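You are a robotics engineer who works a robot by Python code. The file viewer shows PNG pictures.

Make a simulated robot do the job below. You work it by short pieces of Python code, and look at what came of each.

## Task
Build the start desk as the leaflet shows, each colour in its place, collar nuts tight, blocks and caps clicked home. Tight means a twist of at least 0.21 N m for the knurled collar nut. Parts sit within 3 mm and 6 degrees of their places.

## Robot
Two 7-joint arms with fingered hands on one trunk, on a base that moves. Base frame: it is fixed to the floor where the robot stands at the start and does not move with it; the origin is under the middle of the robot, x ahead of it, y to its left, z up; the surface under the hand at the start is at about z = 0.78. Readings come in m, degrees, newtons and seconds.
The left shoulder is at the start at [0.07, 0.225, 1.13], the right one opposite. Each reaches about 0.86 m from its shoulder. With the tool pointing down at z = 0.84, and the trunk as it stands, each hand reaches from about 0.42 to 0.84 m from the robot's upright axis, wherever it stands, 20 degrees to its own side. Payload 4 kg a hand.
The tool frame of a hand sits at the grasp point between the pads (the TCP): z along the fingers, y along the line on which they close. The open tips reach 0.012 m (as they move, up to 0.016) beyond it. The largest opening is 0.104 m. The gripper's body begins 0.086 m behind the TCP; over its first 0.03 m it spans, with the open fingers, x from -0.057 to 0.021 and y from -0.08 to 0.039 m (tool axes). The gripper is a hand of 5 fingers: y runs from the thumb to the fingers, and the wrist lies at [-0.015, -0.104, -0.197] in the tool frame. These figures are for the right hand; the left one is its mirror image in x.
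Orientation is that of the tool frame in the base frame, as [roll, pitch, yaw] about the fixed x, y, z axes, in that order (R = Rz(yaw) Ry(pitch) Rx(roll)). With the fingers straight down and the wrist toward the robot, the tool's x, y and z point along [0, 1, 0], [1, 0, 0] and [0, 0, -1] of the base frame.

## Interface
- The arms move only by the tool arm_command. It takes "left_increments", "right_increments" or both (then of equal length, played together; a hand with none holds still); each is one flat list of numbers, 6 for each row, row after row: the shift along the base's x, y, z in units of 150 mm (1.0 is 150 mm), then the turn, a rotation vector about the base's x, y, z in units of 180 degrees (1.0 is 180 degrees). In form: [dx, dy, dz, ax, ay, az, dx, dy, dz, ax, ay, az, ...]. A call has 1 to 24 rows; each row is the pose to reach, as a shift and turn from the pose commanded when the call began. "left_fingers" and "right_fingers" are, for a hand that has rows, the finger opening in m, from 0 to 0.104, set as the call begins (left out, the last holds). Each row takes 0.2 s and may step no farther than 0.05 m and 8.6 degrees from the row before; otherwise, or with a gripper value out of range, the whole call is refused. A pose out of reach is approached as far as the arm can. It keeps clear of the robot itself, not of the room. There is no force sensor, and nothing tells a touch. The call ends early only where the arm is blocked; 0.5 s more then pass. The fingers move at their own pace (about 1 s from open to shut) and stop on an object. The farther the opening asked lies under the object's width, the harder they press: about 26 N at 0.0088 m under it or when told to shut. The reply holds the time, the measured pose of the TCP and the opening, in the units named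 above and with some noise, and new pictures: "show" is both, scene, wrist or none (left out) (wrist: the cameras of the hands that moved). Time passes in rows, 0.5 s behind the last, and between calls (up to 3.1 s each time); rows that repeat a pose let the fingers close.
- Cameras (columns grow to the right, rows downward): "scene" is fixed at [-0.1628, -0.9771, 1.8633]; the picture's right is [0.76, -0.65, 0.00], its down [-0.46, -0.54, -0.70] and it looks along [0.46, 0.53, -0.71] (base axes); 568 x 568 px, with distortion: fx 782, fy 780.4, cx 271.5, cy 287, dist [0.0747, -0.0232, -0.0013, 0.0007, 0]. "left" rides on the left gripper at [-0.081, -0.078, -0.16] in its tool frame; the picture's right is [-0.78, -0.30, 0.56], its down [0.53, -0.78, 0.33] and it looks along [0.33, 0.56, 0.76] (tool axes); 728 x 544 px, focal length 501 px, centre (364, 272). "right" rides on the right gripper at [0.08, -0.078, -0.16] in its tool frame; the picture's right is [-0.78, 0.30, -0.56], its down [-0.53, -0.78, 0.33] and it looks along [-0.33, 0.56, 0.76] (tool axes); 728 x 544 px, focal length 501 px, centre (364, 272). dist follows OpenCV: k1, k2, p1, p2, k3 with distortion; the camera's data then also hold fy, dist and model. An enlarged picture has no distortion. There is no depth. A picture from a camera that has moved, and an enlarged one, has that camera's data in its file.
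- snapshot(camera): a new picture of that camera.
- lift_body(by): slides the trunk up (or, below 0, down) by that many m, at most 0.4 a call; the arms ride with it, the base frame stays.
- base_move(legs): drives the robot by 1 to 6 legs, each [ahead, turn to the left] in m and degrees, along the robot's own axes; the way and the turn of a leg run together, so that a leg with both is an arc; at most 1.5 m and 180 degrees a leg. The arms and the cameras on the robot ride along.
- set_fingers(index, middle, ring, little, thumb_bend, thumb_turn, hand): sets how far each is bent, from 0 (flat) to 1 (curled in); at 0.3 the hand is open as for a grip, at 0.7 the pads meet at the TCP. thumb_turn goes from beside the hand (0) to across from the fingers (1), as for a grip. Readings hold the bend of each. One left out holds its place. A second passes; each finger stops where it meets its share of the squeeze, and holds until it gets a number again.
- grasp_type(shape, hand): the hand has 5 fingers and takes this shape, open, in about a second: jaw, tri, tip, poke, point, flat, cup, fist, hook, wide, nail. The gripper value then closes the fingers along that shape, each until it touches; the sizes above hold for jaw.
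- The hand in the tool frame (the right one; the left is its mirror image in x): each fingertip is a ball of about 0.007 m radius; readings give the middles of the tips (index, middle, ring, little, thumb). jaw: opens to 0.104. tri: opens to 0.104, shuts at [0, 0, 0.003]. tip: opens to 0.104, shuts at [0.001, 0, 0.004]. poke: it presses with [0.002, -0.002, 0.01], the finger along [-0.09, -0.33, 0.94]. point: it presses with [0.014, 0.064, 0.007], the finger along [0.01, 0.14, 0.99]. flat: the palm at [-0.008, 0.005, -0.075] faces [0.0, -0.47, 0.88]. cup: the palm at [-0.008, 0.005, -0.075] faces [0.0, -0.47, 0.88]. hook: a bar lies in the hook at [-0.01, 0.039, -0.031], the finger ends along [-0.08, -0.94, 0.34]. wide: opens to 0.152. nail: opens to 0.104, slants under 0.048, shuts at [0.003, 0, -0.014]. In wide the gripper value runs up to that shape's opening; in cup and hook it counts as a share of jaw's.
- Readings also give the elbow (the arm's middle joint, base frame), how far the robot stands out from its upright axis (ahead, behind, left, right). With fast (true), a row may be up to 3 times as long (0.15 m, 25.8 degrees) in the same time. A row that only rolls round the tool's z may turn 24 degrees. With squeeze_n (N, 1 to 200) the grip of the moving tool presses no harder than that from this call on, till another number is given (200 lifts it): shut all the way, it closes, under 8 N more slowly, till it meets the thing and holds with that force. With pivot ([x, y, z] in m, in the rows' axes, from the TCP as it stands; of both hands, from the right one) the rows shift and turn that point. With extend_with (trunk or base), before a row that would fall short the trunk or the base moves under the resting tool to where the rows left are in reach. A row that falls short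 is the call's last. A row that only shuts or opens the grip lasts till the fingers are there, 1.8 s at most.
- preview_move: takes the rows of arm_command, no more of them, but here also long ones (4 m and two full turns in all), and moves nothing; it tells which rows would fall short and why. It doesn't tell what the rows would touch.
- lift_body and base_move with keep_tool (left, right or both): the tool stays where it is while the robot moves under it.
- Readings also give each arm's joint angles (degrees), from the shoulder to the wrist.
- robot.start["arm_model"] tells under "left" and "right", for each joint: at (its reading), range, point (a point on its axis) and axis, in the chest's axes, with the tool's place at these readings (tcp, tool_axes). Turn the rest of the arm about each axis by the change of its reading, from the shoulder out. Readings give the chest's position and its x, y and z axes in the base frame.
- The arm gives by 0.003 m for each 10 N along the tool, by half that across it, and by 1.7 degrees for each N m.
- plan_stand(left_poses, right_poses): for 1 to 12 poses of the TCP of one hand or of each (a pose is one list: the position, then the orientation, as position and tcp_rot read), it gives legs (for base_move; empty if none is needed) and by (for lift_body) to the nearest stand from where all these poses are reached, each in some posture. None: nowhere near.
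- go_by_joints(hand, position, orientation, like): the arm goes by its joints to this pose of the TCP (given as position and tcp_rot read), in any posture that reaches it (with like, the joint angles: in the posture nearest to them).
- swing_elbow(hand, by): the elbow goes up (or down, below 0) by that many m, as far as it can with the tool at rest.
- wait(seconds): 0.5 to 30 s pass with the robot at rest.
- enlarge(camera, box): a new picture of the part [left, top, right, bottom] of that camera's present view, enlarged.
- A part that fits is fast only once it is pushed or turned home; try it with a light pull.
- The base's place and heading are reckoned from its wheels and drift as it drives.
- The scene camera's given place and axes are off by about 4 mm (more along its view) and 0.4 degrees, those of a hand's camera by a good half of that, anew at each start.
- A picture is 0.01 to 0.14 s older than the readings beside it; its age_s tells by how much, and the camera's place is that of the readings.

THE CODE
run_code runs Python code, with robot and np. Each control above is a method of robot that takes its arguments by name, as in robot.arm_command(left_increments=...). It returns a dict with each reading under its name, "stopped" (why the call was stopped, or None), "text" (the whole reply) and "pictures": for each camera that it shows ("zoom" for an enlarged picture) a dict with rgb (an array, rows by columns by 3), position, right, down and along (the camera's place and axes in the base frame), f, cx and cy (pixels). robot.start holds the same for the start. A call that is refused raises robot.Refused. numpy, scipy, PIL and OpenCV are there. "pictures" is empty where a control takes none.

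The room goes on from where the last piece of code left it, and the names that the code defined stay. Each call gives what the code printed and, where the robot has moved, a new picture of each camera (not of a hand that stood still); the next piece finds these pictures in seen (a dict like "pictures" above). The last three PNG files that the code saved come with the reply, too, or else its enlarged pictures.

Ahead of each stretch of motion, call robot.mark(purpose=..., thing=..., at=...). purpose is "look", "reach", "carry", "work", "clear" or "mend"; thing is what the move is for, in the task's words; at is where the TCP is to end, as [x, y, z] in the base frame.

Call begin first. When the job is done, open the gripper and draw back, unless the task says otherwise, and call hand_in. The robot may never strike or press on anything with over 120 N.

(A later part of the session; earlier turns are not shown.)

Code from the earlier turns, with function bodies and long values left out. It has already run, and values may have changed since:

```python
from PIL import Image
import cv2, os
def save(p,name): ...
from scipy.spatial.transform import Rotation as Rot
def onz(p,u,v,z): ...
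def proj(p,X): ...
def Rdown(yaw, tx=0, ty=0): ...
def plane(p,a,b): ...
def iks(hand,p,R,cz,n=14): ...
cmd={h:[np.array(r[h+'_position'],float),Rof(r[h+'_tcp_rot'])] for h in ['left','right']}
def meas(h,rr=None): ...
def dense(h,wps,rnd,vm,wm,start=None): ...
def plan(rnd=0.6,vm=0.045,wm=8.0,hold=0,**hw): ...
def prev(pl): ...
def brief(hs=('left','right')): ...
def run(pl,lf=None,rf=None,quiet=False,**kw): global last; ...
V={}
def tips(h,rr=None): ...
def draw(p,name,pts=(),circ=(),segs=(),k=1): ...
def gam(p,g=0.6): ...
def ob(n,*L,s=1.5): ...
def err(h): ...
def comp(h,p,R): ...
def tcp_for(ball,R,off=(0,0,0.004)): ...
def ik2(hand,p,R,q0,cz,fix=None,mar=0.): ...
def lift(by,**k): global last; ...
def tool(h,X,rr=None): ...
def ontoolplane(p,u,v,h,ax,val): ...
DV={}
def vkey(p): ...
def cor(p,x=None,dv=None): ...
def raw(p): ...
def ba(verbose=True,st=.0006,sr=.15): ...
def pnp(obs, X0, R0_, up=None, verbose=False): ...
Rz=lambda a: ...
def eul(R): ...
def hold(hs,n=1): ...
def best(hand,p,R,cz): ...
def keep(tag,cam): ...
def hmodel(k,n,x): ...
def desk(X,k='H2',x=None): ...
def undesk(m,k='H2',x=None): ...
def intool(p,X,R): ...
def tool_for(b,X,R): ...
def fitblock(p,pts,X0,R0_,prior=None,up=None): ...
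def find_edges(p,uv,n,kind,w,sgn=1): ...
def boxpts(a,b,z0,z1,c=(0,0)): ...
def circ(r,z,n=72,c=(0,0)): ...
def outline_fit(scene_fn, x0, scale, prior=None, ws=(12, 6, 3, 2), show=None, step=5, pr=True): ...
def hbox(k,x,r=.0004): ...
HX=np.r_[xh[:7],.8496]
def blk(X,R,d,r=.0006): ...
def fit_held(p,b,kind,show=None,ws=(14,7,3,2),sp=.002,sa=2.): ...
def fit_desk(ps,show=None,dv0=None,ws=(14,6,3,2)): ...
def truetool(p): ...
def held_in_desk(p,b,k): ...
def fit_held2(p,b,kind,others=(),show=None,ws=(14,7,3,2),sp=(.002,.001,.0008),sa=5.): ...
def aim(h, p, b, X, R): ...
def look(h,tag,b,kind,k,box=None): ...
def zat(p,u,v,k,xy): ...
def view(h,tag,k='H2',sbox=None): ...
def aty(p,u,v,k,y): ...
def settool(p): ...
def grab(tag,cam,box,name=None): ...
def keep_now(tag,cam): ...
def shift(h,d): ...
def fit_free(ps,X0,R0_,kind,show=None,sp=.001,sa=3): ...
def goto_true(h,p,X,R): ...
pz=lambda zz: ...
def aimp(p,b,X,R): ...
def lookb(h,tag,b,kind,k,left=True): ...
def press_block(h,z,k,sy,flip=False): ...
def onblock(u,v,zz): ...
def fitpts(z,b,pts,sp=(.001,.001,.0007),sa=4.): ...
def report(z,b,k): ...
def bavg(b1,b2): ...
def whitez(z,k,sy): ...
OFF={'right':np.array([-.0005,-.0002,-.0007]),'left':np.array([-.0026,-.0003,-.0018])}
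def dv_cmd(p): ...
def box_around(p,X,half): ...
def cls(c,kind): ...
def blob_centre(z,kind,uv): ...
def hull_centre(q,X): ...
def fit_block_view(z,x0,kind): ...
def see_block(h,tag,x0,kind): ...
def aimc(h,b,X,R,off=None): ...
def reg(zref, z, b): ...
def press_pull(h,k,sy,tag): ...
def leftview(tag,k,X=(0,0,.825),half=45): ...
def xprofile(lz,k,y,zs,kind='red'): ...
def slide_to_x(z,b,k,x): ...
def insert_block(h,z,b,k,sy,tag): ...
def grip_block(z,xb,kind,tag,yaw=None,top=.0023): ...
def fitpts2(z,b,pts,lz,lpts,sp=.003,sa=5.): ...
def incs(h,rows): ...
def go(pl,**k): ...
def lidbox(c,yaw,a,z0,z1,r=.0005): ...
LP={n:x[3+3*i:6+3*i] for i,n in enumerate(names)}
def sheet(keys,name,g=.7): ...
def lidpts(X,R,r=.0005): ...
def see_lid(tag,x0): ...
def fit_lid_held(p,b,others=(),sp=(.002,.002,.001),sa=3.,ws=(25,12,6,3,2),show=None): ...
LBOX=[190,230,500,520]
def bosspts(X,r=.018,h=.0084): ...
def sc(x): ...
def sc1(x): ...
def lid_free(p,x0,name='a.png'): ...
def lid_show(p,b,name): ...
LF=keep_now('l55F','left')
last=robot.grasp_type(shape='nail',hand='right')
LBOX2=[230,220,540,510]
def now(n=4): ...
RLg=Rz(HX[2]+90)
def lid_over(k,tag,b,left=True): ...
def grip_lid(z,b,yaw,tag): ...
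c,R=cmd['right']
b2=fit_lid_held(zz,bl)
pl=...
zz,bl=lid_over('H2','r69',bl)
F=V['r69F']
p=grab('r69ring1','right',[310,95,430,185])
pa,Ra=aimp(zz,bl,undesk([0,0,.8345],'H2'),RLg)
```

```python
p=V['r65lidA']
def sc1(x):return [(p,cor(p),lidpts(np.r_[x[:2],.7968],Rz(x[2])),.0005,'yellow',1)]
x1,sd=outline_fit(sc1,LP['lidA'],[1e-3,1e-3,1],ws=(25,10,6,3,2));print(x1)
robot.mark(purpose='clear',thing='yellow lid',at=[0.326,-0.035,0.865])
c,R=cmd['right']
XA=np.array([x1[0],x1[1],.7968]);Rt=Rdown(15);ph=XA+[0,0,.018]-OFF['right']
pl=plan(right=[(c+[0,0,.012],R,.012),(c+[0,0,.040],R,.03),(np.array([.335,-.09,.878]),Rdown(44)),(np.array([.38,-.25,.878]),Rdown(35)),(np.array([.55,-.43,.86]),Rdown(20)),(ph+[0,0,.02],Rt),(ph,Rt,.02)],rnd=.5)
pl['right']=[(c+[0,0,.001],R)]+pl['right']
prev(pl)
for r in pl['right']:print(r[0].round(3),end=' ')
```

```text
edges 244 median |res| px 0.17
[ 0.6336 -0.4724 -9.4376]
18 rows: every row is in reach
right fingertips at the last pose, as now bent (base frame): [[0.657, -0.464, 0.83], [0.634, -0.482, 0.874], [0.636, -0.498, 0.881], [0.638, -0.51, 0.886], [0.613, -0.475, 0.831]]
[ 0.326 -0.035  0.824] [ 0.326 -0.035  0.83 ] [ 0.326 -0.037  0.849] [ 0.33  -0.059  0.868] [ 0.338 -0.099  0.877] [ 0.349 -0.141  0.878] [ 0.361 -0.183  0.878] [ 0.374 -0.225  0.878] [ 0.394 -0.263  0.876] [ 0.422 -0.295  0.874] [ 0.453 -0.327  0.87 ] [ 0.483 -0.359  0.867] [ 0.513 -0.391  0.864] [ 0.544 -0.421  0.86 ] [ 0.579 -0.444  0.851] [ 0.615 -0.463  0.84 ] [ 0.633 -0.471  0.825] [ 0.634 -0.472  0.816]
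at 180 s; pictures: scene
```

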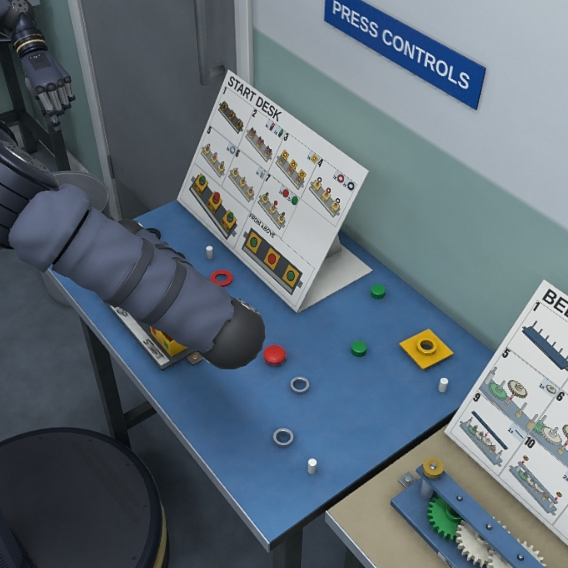

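```python
robot.mark(purpose='reach',thing='yellow lid',at=[0.634,-0.472,0.783])
go(pl,rf=.046);print(np.array(last['right_fingertips'])[[0,4]])
zz=grab('r71','right',LBOX);DV[vkey(zz)]=dv_cmd(zz);bl=lid_free(zz,np.r_[XA,-9.44])
save(gam(grab('l71','left',box_around(LF,undesk([0,.02,.825],'H2'),45)),.6),'b.png')
```

```text
right t 183.6 pos [ 0.6346 -0.472   0.8166] err mm [0.5 0.2 1.1] rot err [0.26 0.17 0.2 ] open 0.0461 q [55.6, 47.1, -79.2, 39.7, 114.8, -31.5, -44.0] elb [0.2678, -0.4509, 1.1582] cz 1.2892
[[ 0.0007  0.0303 -0.0147]
 [ 0.0008 -0.0306 -0.0142]]
edges 188 median |res| px 0.1
lid [ 0.6353 -0.4707  0.7955 -9.6117] in tool [ 1.12  2.11 19.33]
at 184 s; pictures: scene, right, a.png, b.png
```

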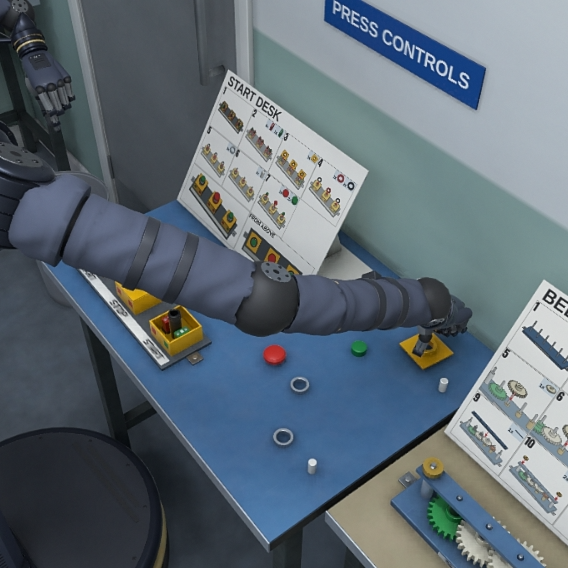

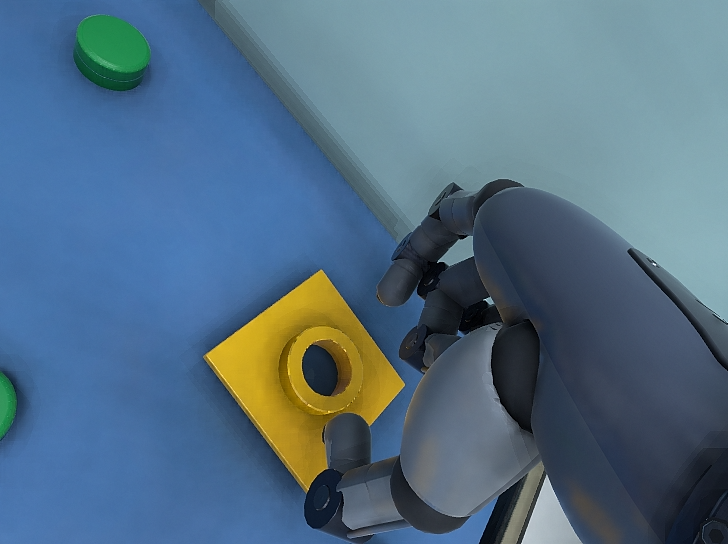

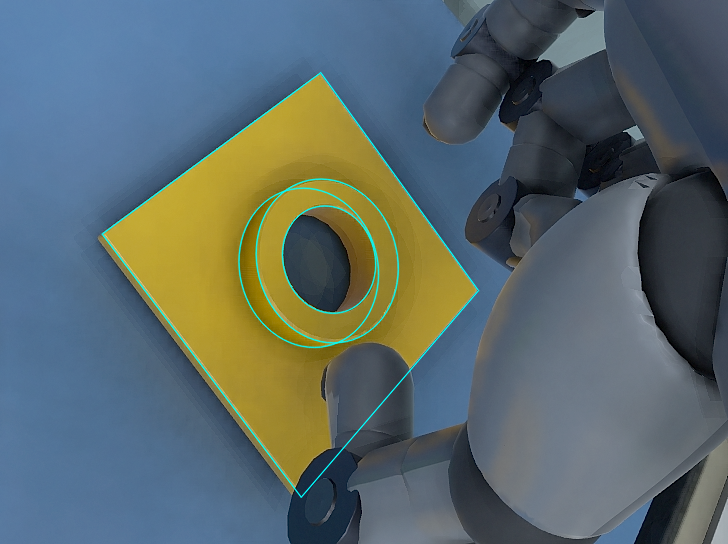

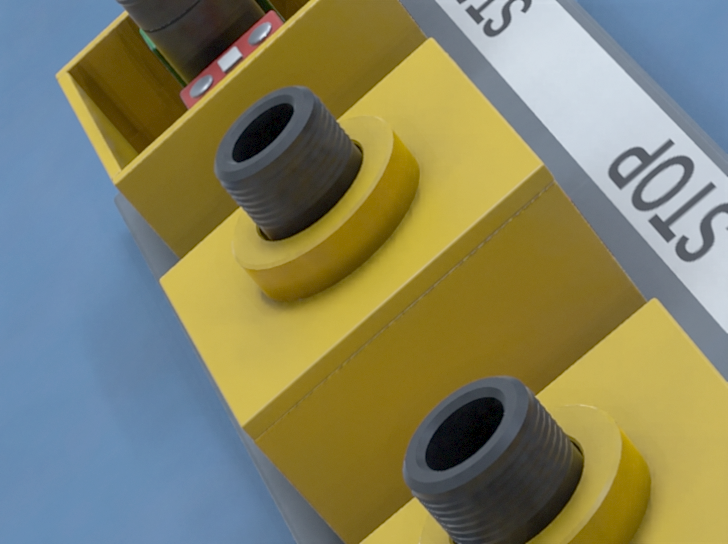

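```python
p=grab('r71gcap1','right',[50,0,180,100]);DV[vkey(p)]=dv_cmd(p)
def grip_lid(z,b,yaw,tag):
    P,Rt0=truetool(z);X=P+Rt0@b[0];RL=Rt0@b[1];Rt=Rdown(yaw);t=np.array([.0014,-.0002,-.0137])
    pa,Ra_=goto_true('right',z,X-Rt@t,Rt)
    go(plan(right=[(pa+[0,0,.012],Ra_,.014),(pa,Ra_,.008)],rnd=.4),quiet=True);print(np.array(last['right_fingertips'])[[0,4]])
    run(hold(['right'],2),rf=0.,squeeze_n=16);print(np.array(last['right_fingertips'])[[0,4]])
    zz=grab(tag,'right',LBOX2);DV[vkey(zz)]=dv_cmd(zz)
    return zz,lid_free(zz,np.r_[X,np.degrees(np.arctan2(RL[1,0],RL[0,0]))])
zz,bl=grip_lid(zz,bl,15,'r72')
```

```text
[[ 0.0007  0.0303 -0.0147]
 [ 0.0008 -0.0306 -0.0142]]
right t 185.9 pos [ 0.6371 -0.471   0.784 ] err mm [0.7 0.8 1.5] rot err [0.24 0.23 0.25] open 0.0308 q [52.6, 39.7, -73.1, 26.9, 118.7, -33.3, -55.2] elb [0.2833, -0.4182, 1.1318] cz 1.2892
[[ 0.0015  0.0208 -0.0135]
 [ 0.0013 -0.0249 -0.0149]]
edges 129 median |res| px 0.13
lid [ 0.6347 -0.4717  0.7971 -6.4816] in tool [  0.61  -1.03 -15.34]
at 186 s; pictures: scene, right, a.png
```

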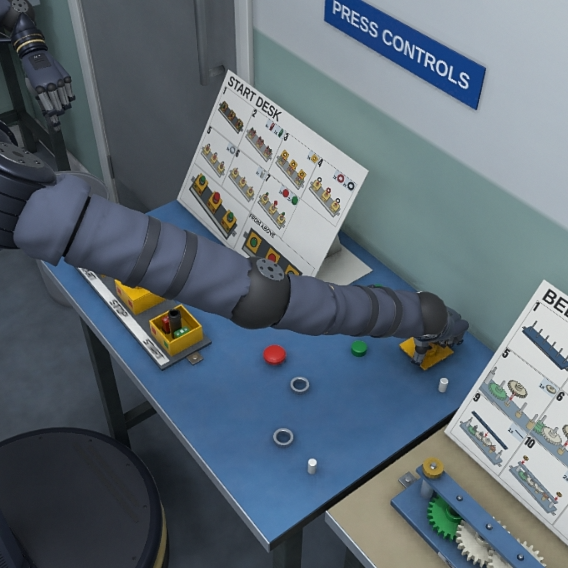

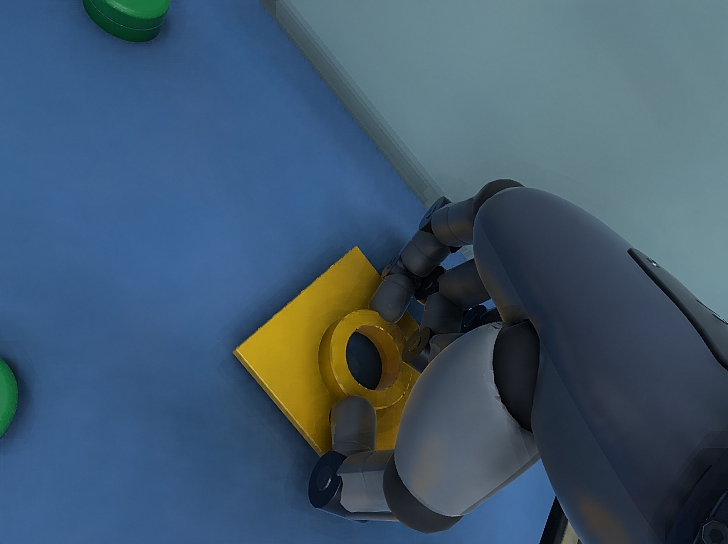

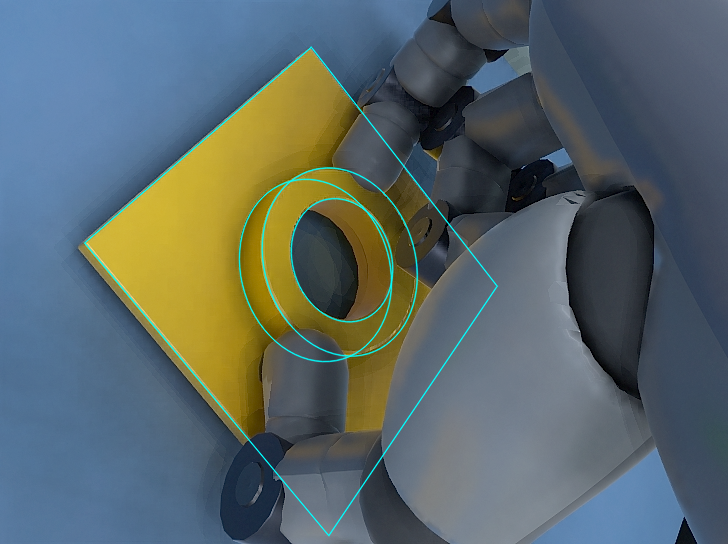

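```python
robot.mark(purpose='carry',thing='yellow lid',at=[0.318,-0.156,0.822])
c,R=cmd['right']
run({'right':[(c+[0,0,d],R) for d in (.004,.012,.022,.032)]});print(np.array(last['right_fingertips'])[[0,4]])
zz=grab('r73','right',LBOX2);DV[vkey(zz)]=dv_cmd(zz);bl=fit_lid_held(zz,bl);lid_show(zz,bl,'c.png');print(eul(R@bl[1]))
assert last['right_opening']>.027
RLg=Rz(HX[2])
pa,Ra=aimc('right',bl,undesk([0,0,.870],'H3'),RLg);print(pa,eul(Ra))
pl=plan(right=[(np.array([.57,-.44,.86]),R),(np.array([.42,-.31,.878]),None),(np.array([.335,-.19,.876]),Ra),(pa+[0,0,.008],Ra,.02),(pa,Ra,.012)],rnd=.6)
go(pl)
zz,bl=lid_over('H3','r74',bl)
```

```text
right t 187.2 pos [ 0.6354 -0.4716  0.8152] err mm [-1.   0.2  0.7] rot err [0.26 0.13 0.25] open 0.0289 q [56.4, 46.4, -81.7, 38.6, 117.8, -30.8, -45.5] elb [0.2736, -0.4505, 1.1609] cz 1.2903
[[ 0.0015  0.0208 -0.0135]
 [ 0.0019 -0.0237 -0.0137]]
edges 134 median |res| px 0.13
lid shift mm [0.58 0.01 0.15] [ 0.03  0.67 -1.1 ] +- [0.24 0.39 0.95] [0.34 0.59 0.13] at [  1.19  -1.01 -15.18]
[-0.   0.6 -7.7]
[ 0.3197 -0.1569  0.8555] [179.4   0.3 108.8]
right t 190.4 pos [ 0.3192 -0.1577  0.8546] err mm [-0.5 -0.8 -0.9] rot err [0.13 0.13 0.15] open 0.0286 q [39.0, 59.7, -96.6, 135.2, -3.7, -64.2, 78.9] elb [0.1849, -0.4999, 1.1413] cz 1.2867
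edges 78 median |res| px 0.17
lid shift mm [ 0.03 -0.16  0.13] [-0.23  0.04 -0.07] +- [0.24 0.35 0.85] [0.44 0.53 0.21] at [  1.22  -1.17 -15.05]
edges 93 median |res| px 0.07
view mm [-0.9  -1.48 -0.02] [ 0.    0.02 -0.04] +- [0.24 0.23 0.3 ]
right cam: lid in desk [ -0.92  -1.58 869.84] [-0.2  0.1 -0.1]
edges 337 median |res| px 0.23
view error mm [-1.24 -1.36 -1.47] [-0.17  0.11 -0.1 ] +- [0.34 0.41 0.62]
at 190 s; pictures: scene, right, c.png, a.png, b.png
```

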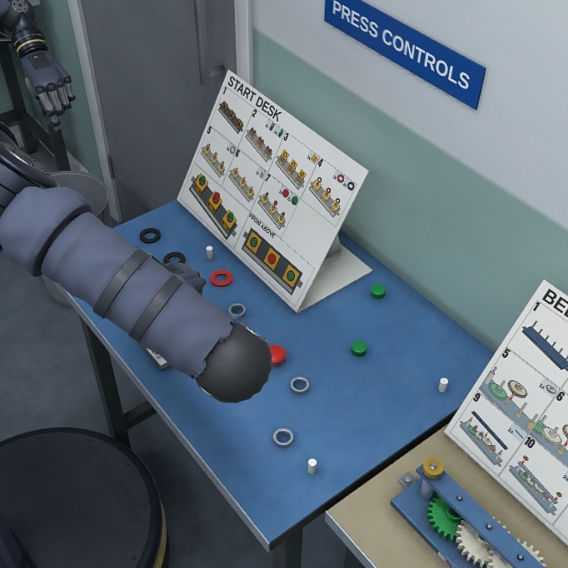

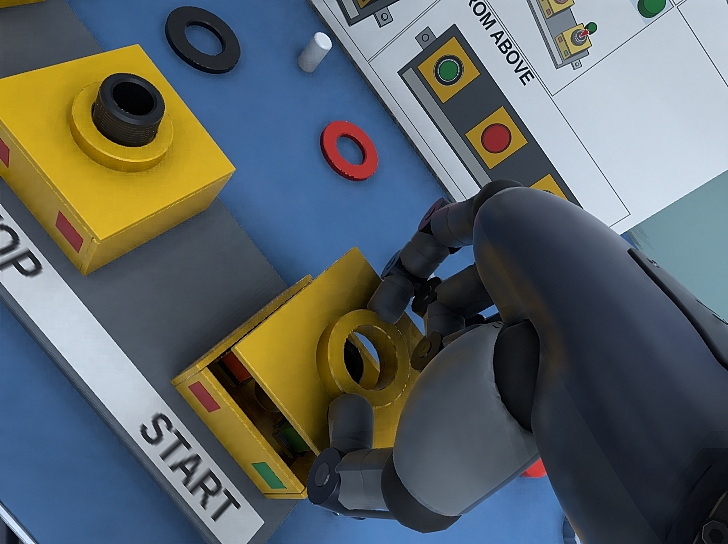

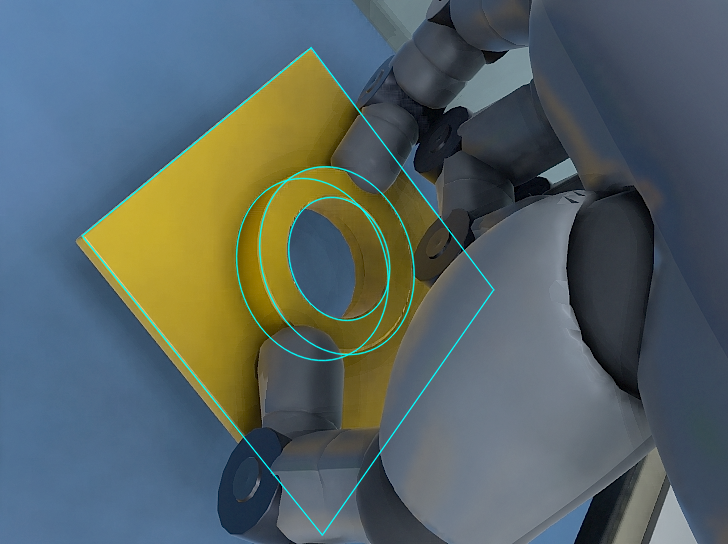

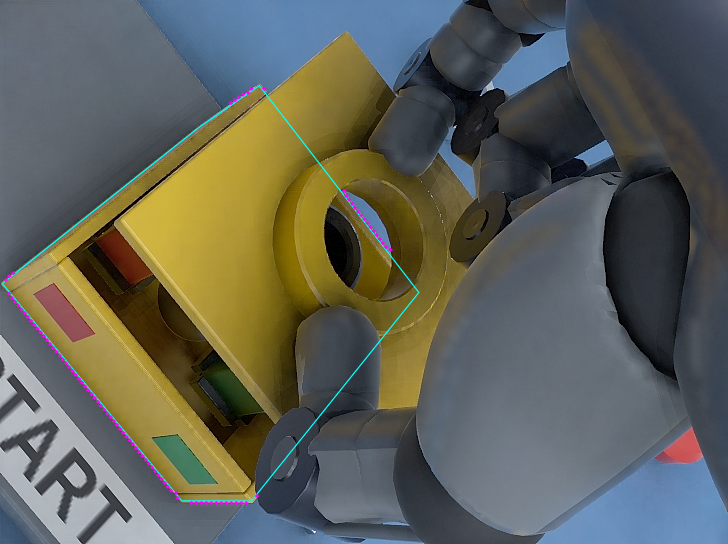

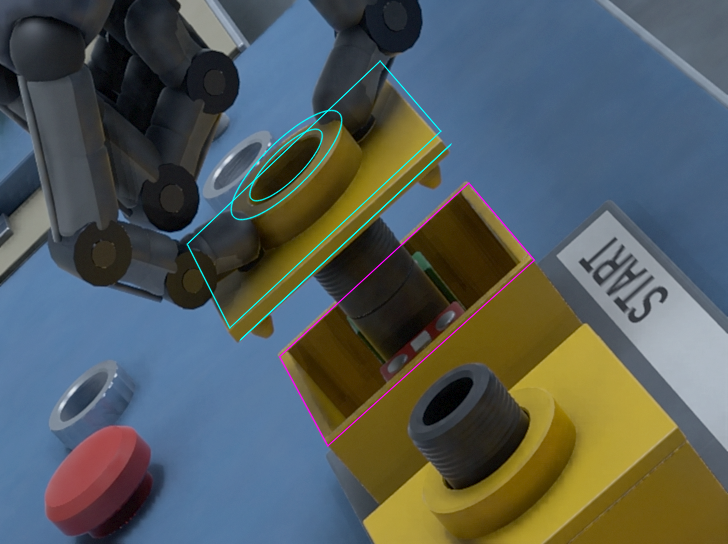

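```python
dd=DV[vkey(zz)]-dv_cmd(zz)
for t_,bx in (('r74ringR',[290,105,410,195]),('r74ring2',[140,0,260,90]),('r74pinB',[255,10,375,100])):
    p=grab(t_,'right',bx);DV[vkey(p)]=dv_cmd(p)+dd
pa,Ra=aimp(zz,bl,undesk([-.0002,.0002,.8348],'H3'),RLg)
go(plan(right=[(pa+[0,0,.032],Ra,.004),(pa+[0,0,.02],Ra,.005),(pa,Ra,.007)],rnd=.3))
save(gam(grab('l75','left',box_around(LF,undesk([0,.02,.825],'H3'),45)),.6),'a.png');save(gam(grab('r75','right',[190,240,450,500]),.6),'b.png');sheet(['r74ringR','r74ring2','r74pinB'],'c.png')
```

```text
right t 192.2 pos [ 0.3195 -0.1561  0.8215] err mm [-1.1 -0.9  1. ] rot err [-0.    0.42  0.09] open 0.0286 q [35.9, 57.3, -96.8, 129.3, -7.2, -61.0, 80.6] elb [0.1841, -0.4926, 1.1282] cz 1.2867
at 192 s; pictures: scene, right, a.png, b.png, c.png
```

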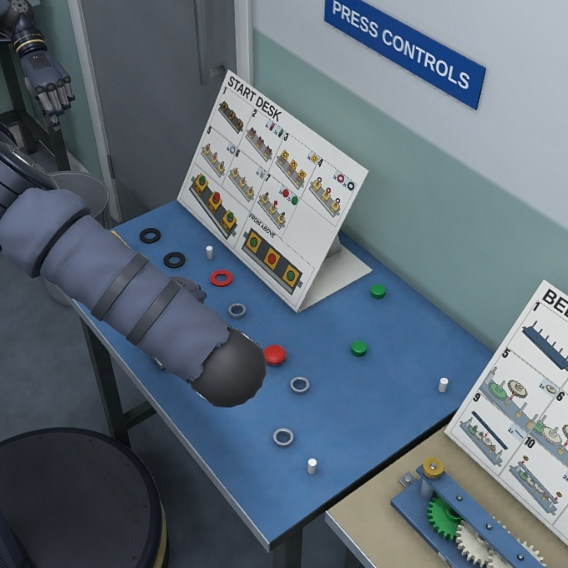

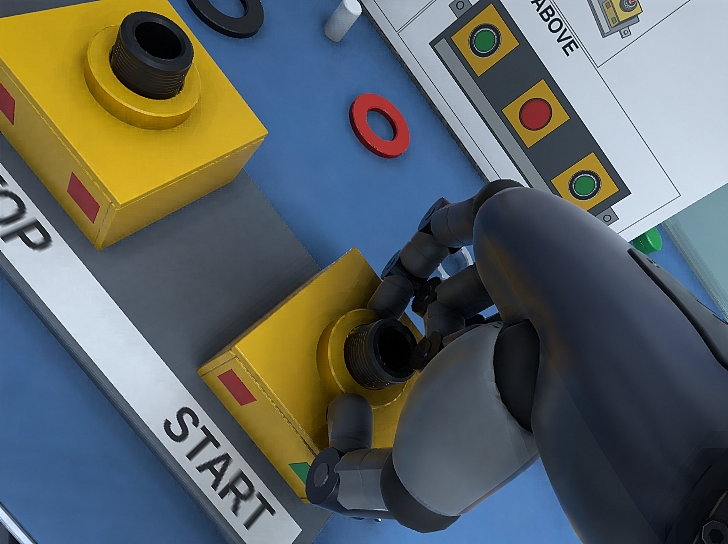

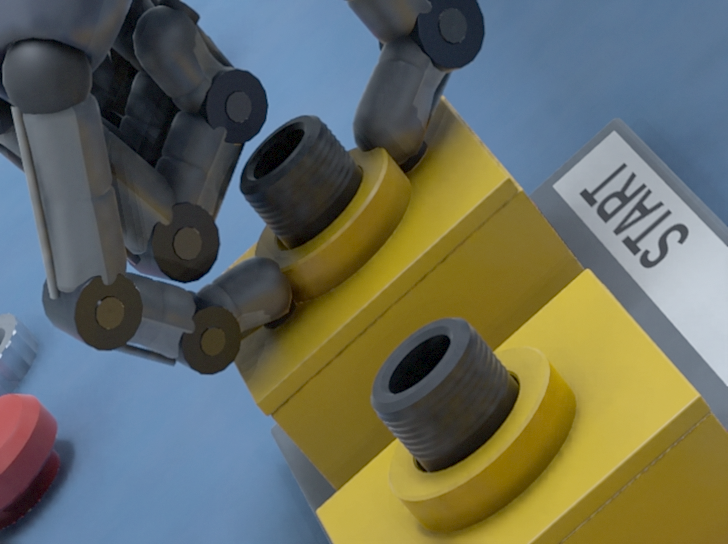

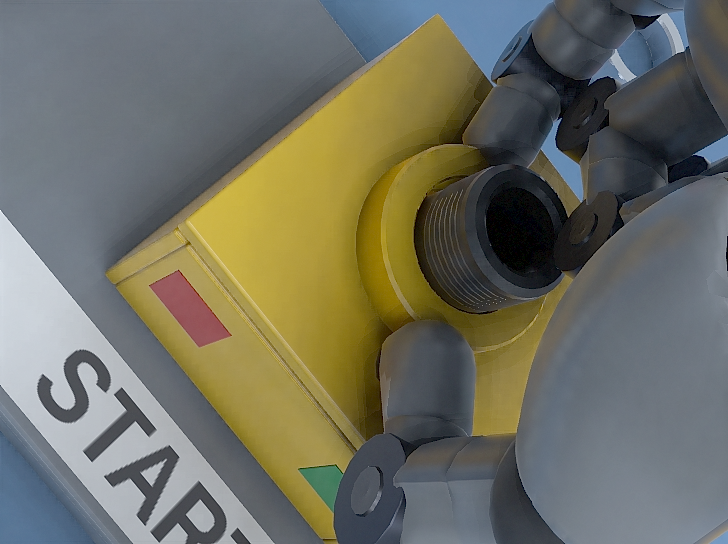

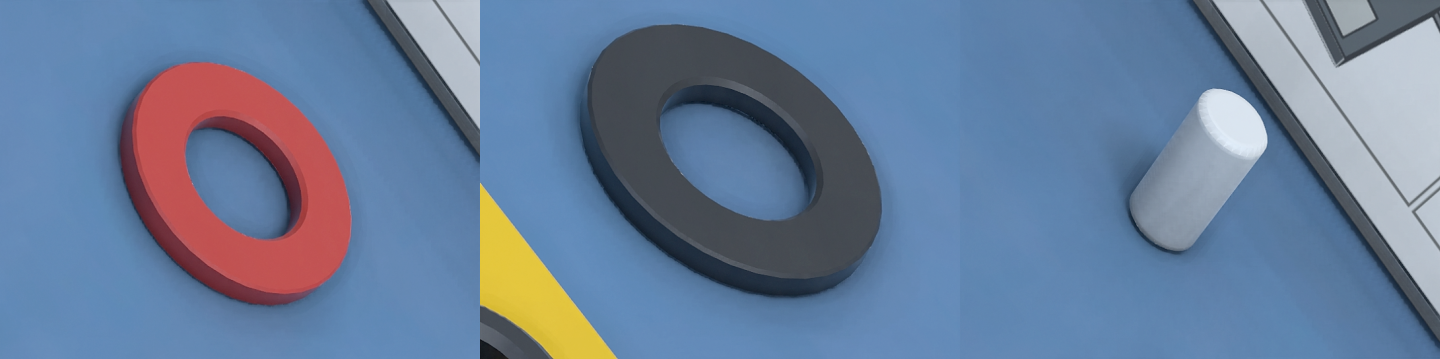

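```python
def cylpts(r,z0,z1,c=(0,0),ch=0.):
    if ch:return np.vstack([circ(r-ch,z0,c=c),circ(r,z0+ch,c=c),circ(r,z1-ch,c=c),circ(r-ch,z1,c=c)])
    return np.vstack([circ(r,z0,c=c),circ(r,z1,c=c)])
def show_circles(p,Bs,name,g=.7):
    im=np.ascontiguousarray(gam(p,g)['rgb']).copy();q=cor(p)
    for B in Bs:cv2.polylines(im,[(proj(q,B)*16).astype(np.int32)],True,(0,255,255),1,cv2.LINE_AA,4)
    Image.fromarray(im).save(name)
for tag,kind,uv,nm in (('r74ringR','red',(360,275),'a.png'),('r74ring2','black',(380,235),'b.png')):
    p=V[tag];X0=onz(cor(p),*uv,.783)
    def sc(x):return [(p,cor(p),cylpts(x[2],.781,.781+x[3],x[:2],.0005),0,kind,1)]
    x,sd=outline_fit(sc,[X0[0],X0[1],.022,.0045],[1e-3]*4,ws=(25,12,6,3,2));print(tag,x,sd)
    show_circles(p,[circ(x[2],.781+x[3]-.0005,c=x[:2]),circ(x[2],.7815,c=x[:2]),circ(.0116,.781+x[3]-.0008,c=x[:2]),circ(.0116,.7818,c=x[:2])],nm)
p=V['r74pinB'];X0=onz(cor(p),310,340,.781)
def sc(x):return [(p,cor(p),cylpts(x[2],.781,.781+x[3],x[:2],.001),0,None,1)]
x,sd=outline_fit(sc,[X0[0],X0[1],.006,.024],[1e-3]*4,ws=(15,8,4,2),show={'c.png':p});print(x,sd)
```

```text
edges 76 median |res| px 0.19
r74ringR [ 0.472  -0.0869  0.0217  0.0054] [0.0002 0.     0.0001 0.0002]
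edges 112 median |res| px 0.22
r74ring2 [0.4379 0.0172 0.022  0.0011] [0.0001 0.0001 0.0001 0.0003]
edges 145 median |res| px 0.1
[ 0.4942 -0.023   0.0064  0.0257] [0.0001 0.     0.     0.0001]
at 192 s; pictures: a.png, b.png, c.png
```

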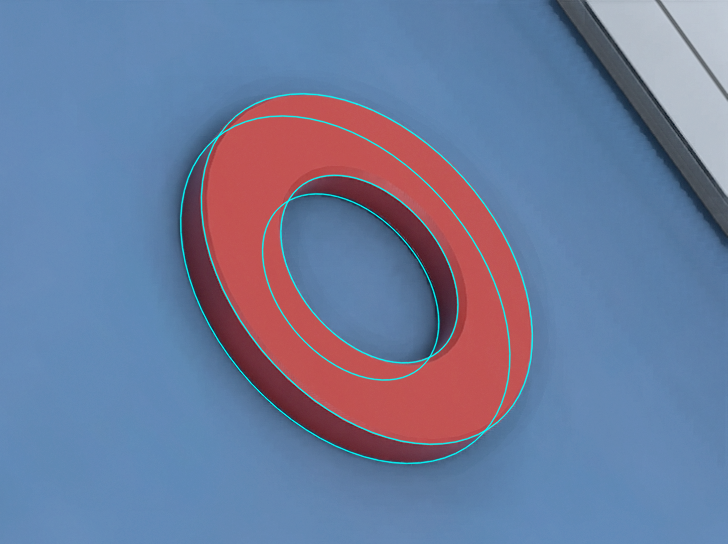

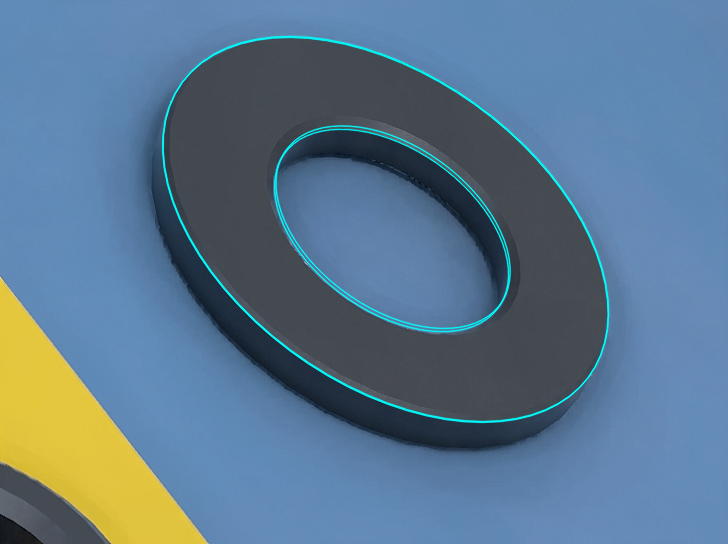

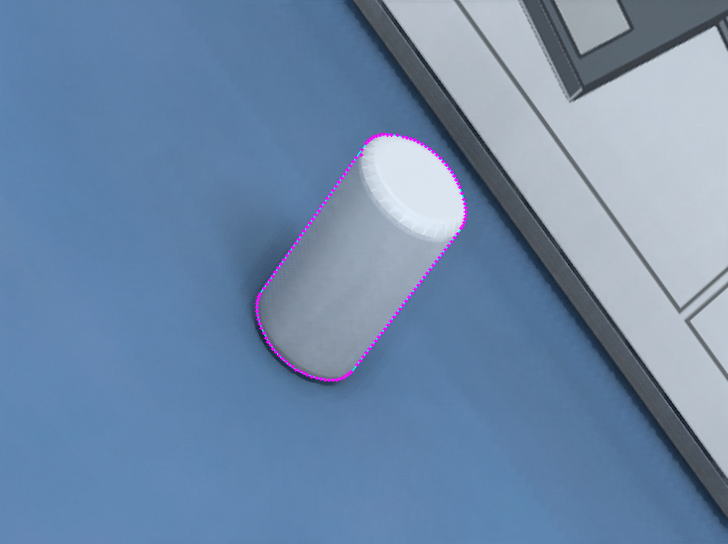

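```python
robot.mark(purpose='clear',thing='yellow lid',at=[0.32,-0.155,0.862])
c,R=cmd['right']
XR=np.array([.472,-.087,.780]);Rt=Rdown(12);ph=XR+[0,0,.016]-OFF['right']
pl=plan(right=[(c+[0,0,.012],R,.012),(c+[0,0,.040],R,.03),(np.array([.38,-.13,.868]),Rdown(16)),(np.array([.455,-.094,.855]),Rt),(ph+[0,0,.02],Rt,.03),(ph,Rt,.02)],rnd=.5)
pl['right']=[(c+[0,0,.001],R)]+pl['right']
for r in pl['right']:print(r[0].round(3),end=' ')
robot.mark(purpose='reach',thing='red ring',at=[0.472,-0.087,0.774])
go(pl,rf=.047);print(np.array(last['right_fingertips'])[[0,4]])
zz=grab('r76','right',[220,260,430,470]);DV[vkey(zz)]=dv_cmd(zz);save(gam(zz,.7),'a.png')
save(gam(grab('l76','left',box_around(LF,XR+[0,0,.015],45)),.6),'b.png');save(gam(grab('l76b','left',box_around(LF,undesk([0,.02,.825],'H3'),45)),.6),'c.png')
```

```text
[ 0.321 -0.155  0.821] [ 0.321 -0.155  0.827] [ 0.322 -0.154  0.846] [ 0.342 -0.146  0.862] [ 0.379 -0.13   0.866] [ 0.418 -0.112  0.861] [ 0.451 -0.096  0.85 ] [ 0.467 -0.089  0.828] [ 0.472 -0.087  0.807] [ 0.472 -0.087  0.797] right t 194.6 pos [ 0.4725 -0.0849  0.7968] err mm [0.  1.9 0.1] rot err [ 0.02 -0.1  -0.1 ] open 0.0477 q [46.1, 35.1, -90.4, 101.7, 10.6, -59.8, 76.6] elb [0.2711, -0.3986, 1.0935] cz 1.288
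[[ 0.0013  0.0302 -0.0145]
 [ 0.0009 -0.0321 -0.0135]]
at 195 s; pictures: scene, right, a.png, b.png, c.png
```

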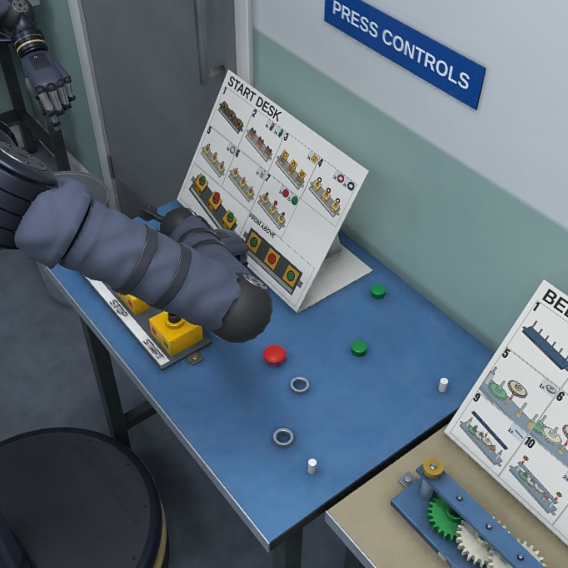

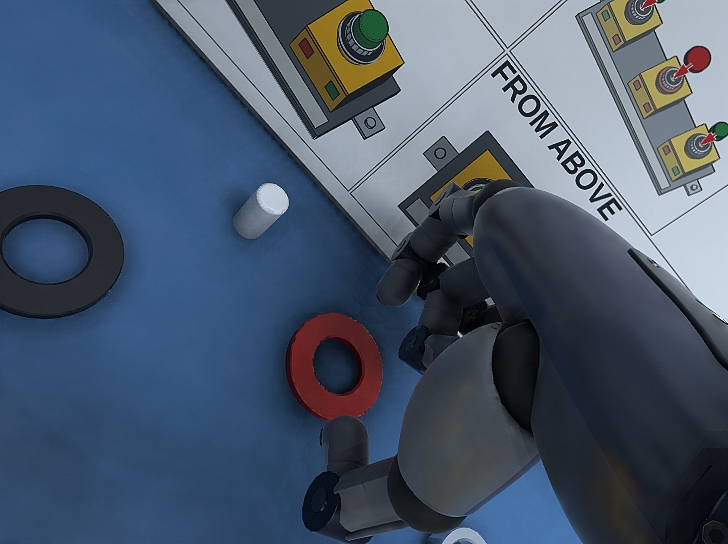

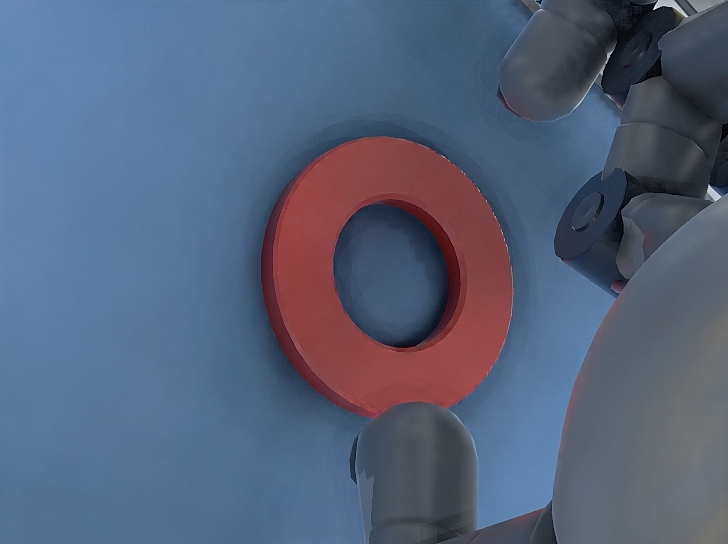

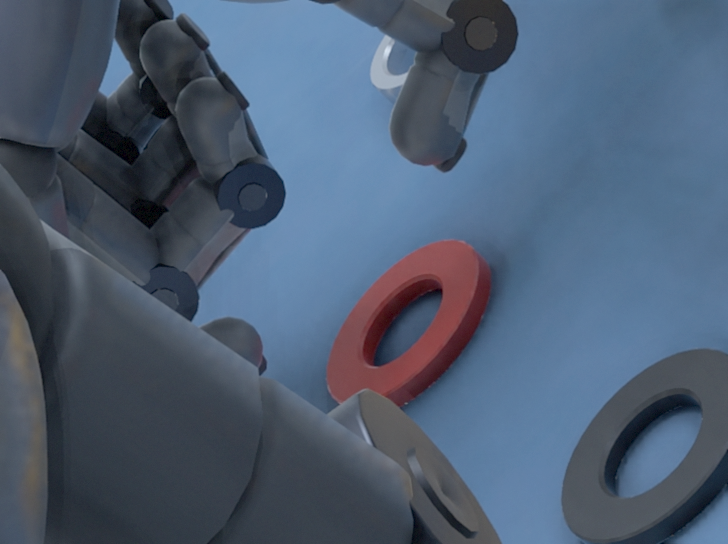

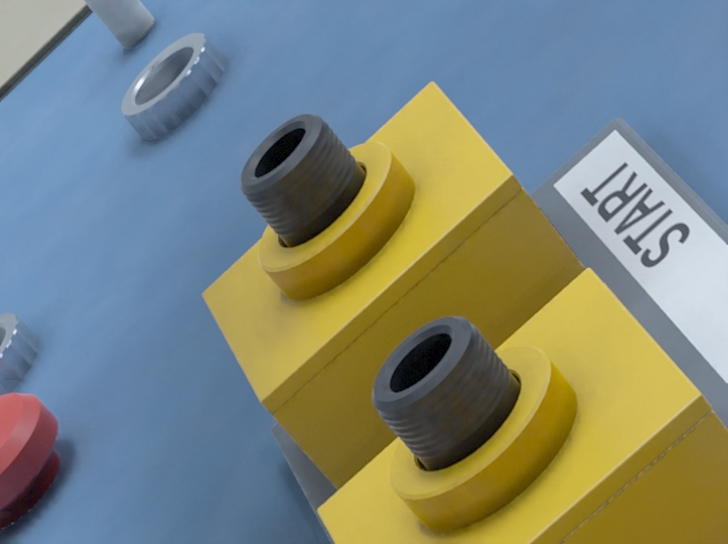

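```python
p=zz
def sc(x):return [(p,cor(p),cylpts(x[2],.780,.780+x[3],x[:2],.0005),0,'red',1)]
x,sd=outline_fit(sc,[.472,-.087,.022,.0054],[1e-3]*4,ws=(25,12,6,3,2));print(x,sd)
show_circles(p,[circ(x[2],.780+x[3]-.0005,c=x[:2]),circ(x[2],.7805,c=x[:2]),circ(.0118,.780+x[3]-.0008,c=x[:2]),circ(.0118,.7808,c=x[:2])],'a.png')
P,Rt=truetool(p);print(Rt.T@(np.r_[x[:2],.780]-P)*1000)
lz=V['l76'];DV[vkey(lz)]=np.r_[-.00124,-.00136,-.00147,np.radians([-.17,.11,-.1])]
def sc(y):return [(lz,cor(lz),cylpts(y[2],.780,.780+y[3],y[:2],.0005),0,'red',1)]
y,sd=outline_fit(sc,x,[1e-3]*4,ws=(25,12,6,3,2),show={'b.png':lz});print(y,sd)
```

```text
edges 68 median |res| px 0.19
[ 0.4742 -0.0863  0.0218  0.0051] [0.0001 0.0001 0.0001 0.0004]
[ 0.2016  2.246  16.0024]
edges 68 median |res| px 0.2
[ 0.4744 -0.0844  0.0218  0.005 ] [0.0001 0.0002 0.0001 0.0002]
at 195 s; pictures: a.png, b.png
```

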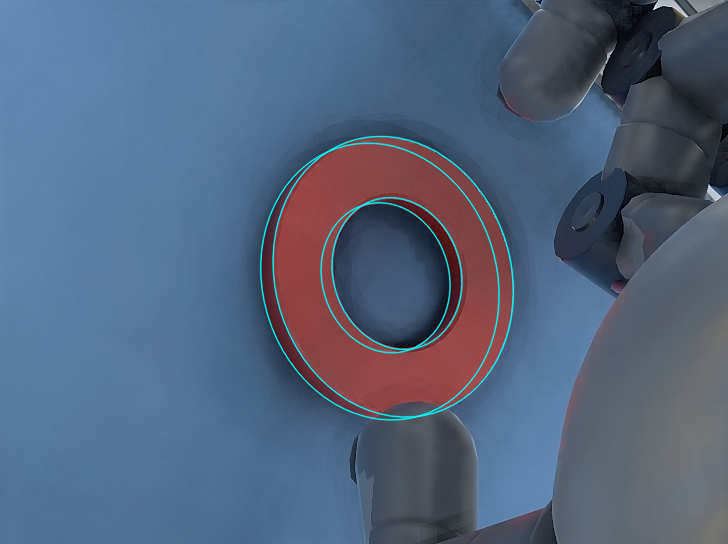

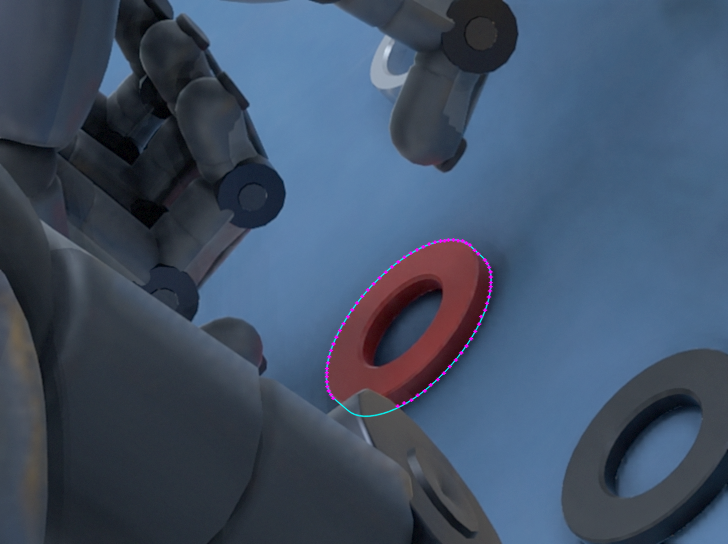

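```python
RR,RT,RH=.0218,.0050,.0115
RBOX=[250,245,470,465]
def ringpts(X,R,ch=.0005):return cylpts(RR,0,RT,ch=ch)@R.T+X    # origin: middle of the underside
def ring_show(p,b,name,q=None,P_R=None):
    P,Rt=truetool(p) if P_R is None else P_R;X=P+Rt@b[0];R=Rt@b[1]
    show_circles(p,[B@R.T+X for B in (circ(RR,RT-.0005),circ(RR,.0005),circ(RH,RT-.0008),circ(RH,.0008))],name)
def fit_ring_held(p,b,kind,others=(),sp=(.002,.002,.001),sa=3.,ws=(20,10,6,3,2),show=None):
    P,Rt=truetool(p)
    def bp(x):return b[0]+x[:3],b[1]@Rot.from_rotvec(np.r_[x[3:],0]).as_matrix()
    def sc(x):
        t,R=bp(x);B=ringpts(P+Rt@t,Rt@R);return [(pp,cor(pp),B,0,kind,1) for pp in (p,)+tuple(others)]
    sg=np.array(list(sp)+[np.radians(sa)]*2)
    x,sd=outline_fit(sc,np.zeros(5),sg,prior=lambda x:x/sg*.6,ws=ws,show=show)
    print('ring shift mm',(x[:3]*1000).round(2),np.degrees(x[3:]).round(2),'+-',(sd[:3]*1000).round(2),np.degrees(sd[3:]).round(2),'at',(bp(x)[0]*1000).round(2),'tilt in world',eul(Rt@bp(x)[1])[:2]);return bp(x)
def grip_ring(z,X,yaw,sq=5,tz=-.0062):
    Rt=Rdown(yaw);t=np.array([.0012,-.0002,tz])
    pa,Ra_=goto_true('right',z,X-Rt@t,Rt)
    go(plan(right=[(pa+[0,0,.011],Ra_,.012),(pa,Ra_,.007)],rnd=.4));print(np.array(last['right_fingertips'])[[0,4]])
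    run(hold(['right'],1),rf=0.,squeeze_n=sq);print(np.array(last['right_fingertips'])[[0,4]])
    return (t+[0,0,.0006],Rt.T)
br=grip_ring(zz,np.array([x[0],x[1],.780]),12)
zz=grab('r77','right',RBOX);DV[vkey(zz)]=dv_cmd(zz);br=fit_ring_held(zz,br,'red');ring_show(zz,br,'a.png')
save(gam(grab('l77','left',box_around(LF,XR+[0,0,.01],45)),.6),'b.png')
```

```text
right t 195.7 pos [ 0.4757 -0.0873  0.7736] err mm [ 0.6 -0.  -0.9] rot err [ 0.07 -0.23 -0.32] open 0.0477 q [44.3, 33.8, -90.4, 97.6, 8.8, -56.9, 77.0] elb [0.2697, -0.3922, 1.0819] cz 1.288
[[ 0.0013  0.0302 -0.0145]
 [ 0.0009 -0.0321 -0.0135]]
right t 197.0 pos [ 0.4748 -0.0871  0.7751] err mm [-0.3  0.2  0.6] rot err [ 0.07 -0.23 -0.32] open 0.0362 q [44.4, 33.9, -90.4, 97.7, 8.8, -57.0, 77.0] elb [0.2697, -0.3922, 1.0819] cz 1.288
[[ 0.002   0.0253 -0.0127]
 [ 0.0019 -0.0264 -0.0149]]
edges 57 median |res| px 0.14
ring shift mm [ 0.46 -0.55  1.01] [-0.02  0.14] +- [0.2  0.2  0.37] [0.48 0.41] at [ 1.66 -0.75 -4.59] tilt in world [-0.   0.1]
at 197 s; pictures: scene, right, a.png, b.png
```

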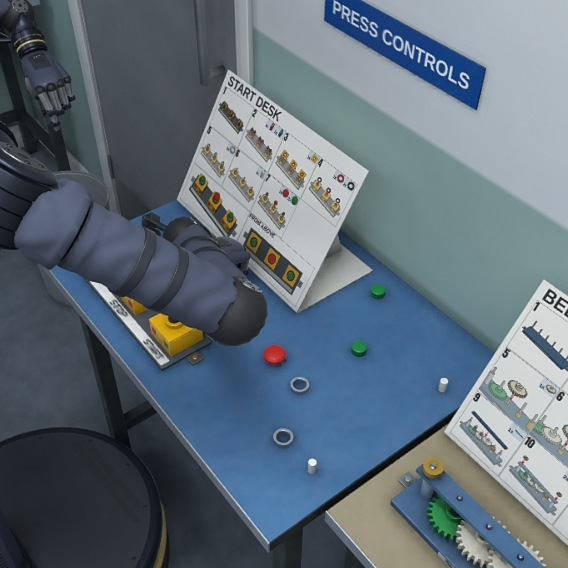

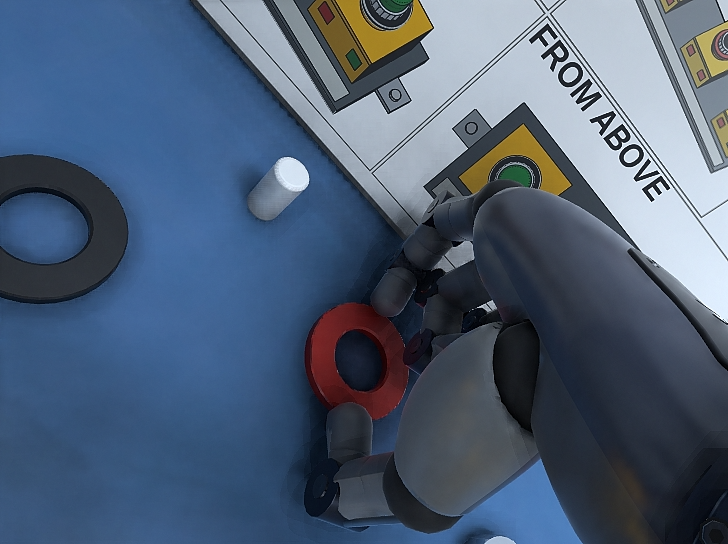

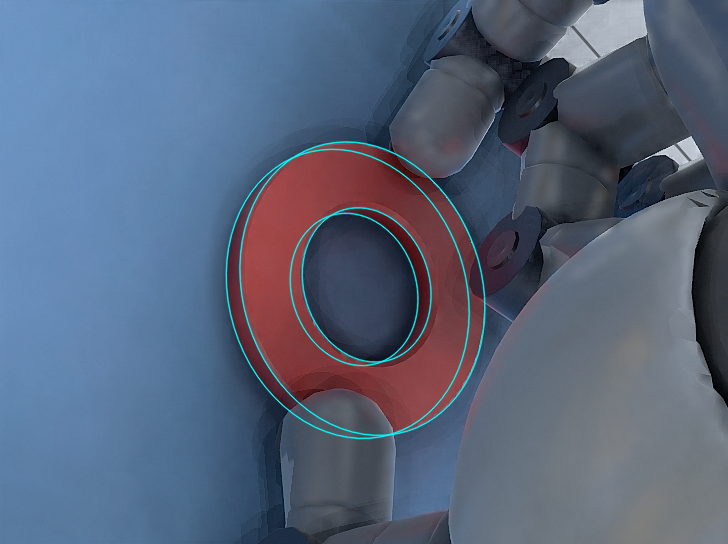

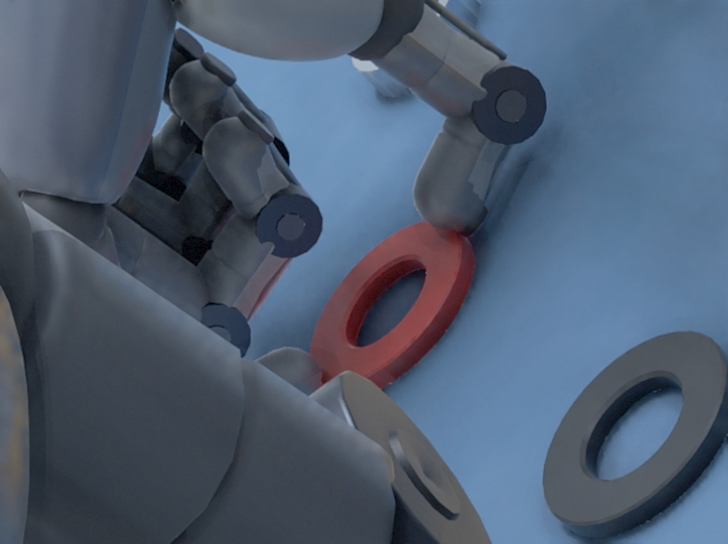

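```python
robot.mark(purpose='carry',thing='red ring',at=[0.326,-0.032,0.83])
c,R=cmd['right']
run({'right':[(c+[0,0,d],R) for d in (.004,.012,.020)]});print(np.array(last['right_fingertips'])[[0,4]])
zz=grab('r78','right',RBOX);DV[vkey(zz)]=dv_cmd(zz);b2=fit_ring_held(zz,br,'red');ring_show(zz,b2,'a.png')
save(gam(grab('l78','left',box_around(LF,XR+[0,0,.02],45)),.6),'b.png')
```

```text
right t 198.0 pos [ 0.4769 -0.0867  0.795 ] err mm [1.8 0.6 0.5] rot err [ 0.07 -0.23 -0.32] open 0.0359 q [45.6, 35.1, -89.6, 100.9, 10.6, -59.1, 75.8] elb [0.2706, -0.3977, 1.0915] cz 1.288
[[ 0.002   0.0253 -0.0127]
 [ 0.0019 -0.0264 -0.0149]]
edges 61 median |res| px 0.16
ring shift mm [-0.02  0.08  0.41] [-0.85  0.48] +- [0.19 0.2  0.37] [0.5  0.44] at [ 1.64 -0.67 -4.18] tilt in world [-0.9  0.5]
at 198 s; pictures: scene, right, a.png, b.png
```

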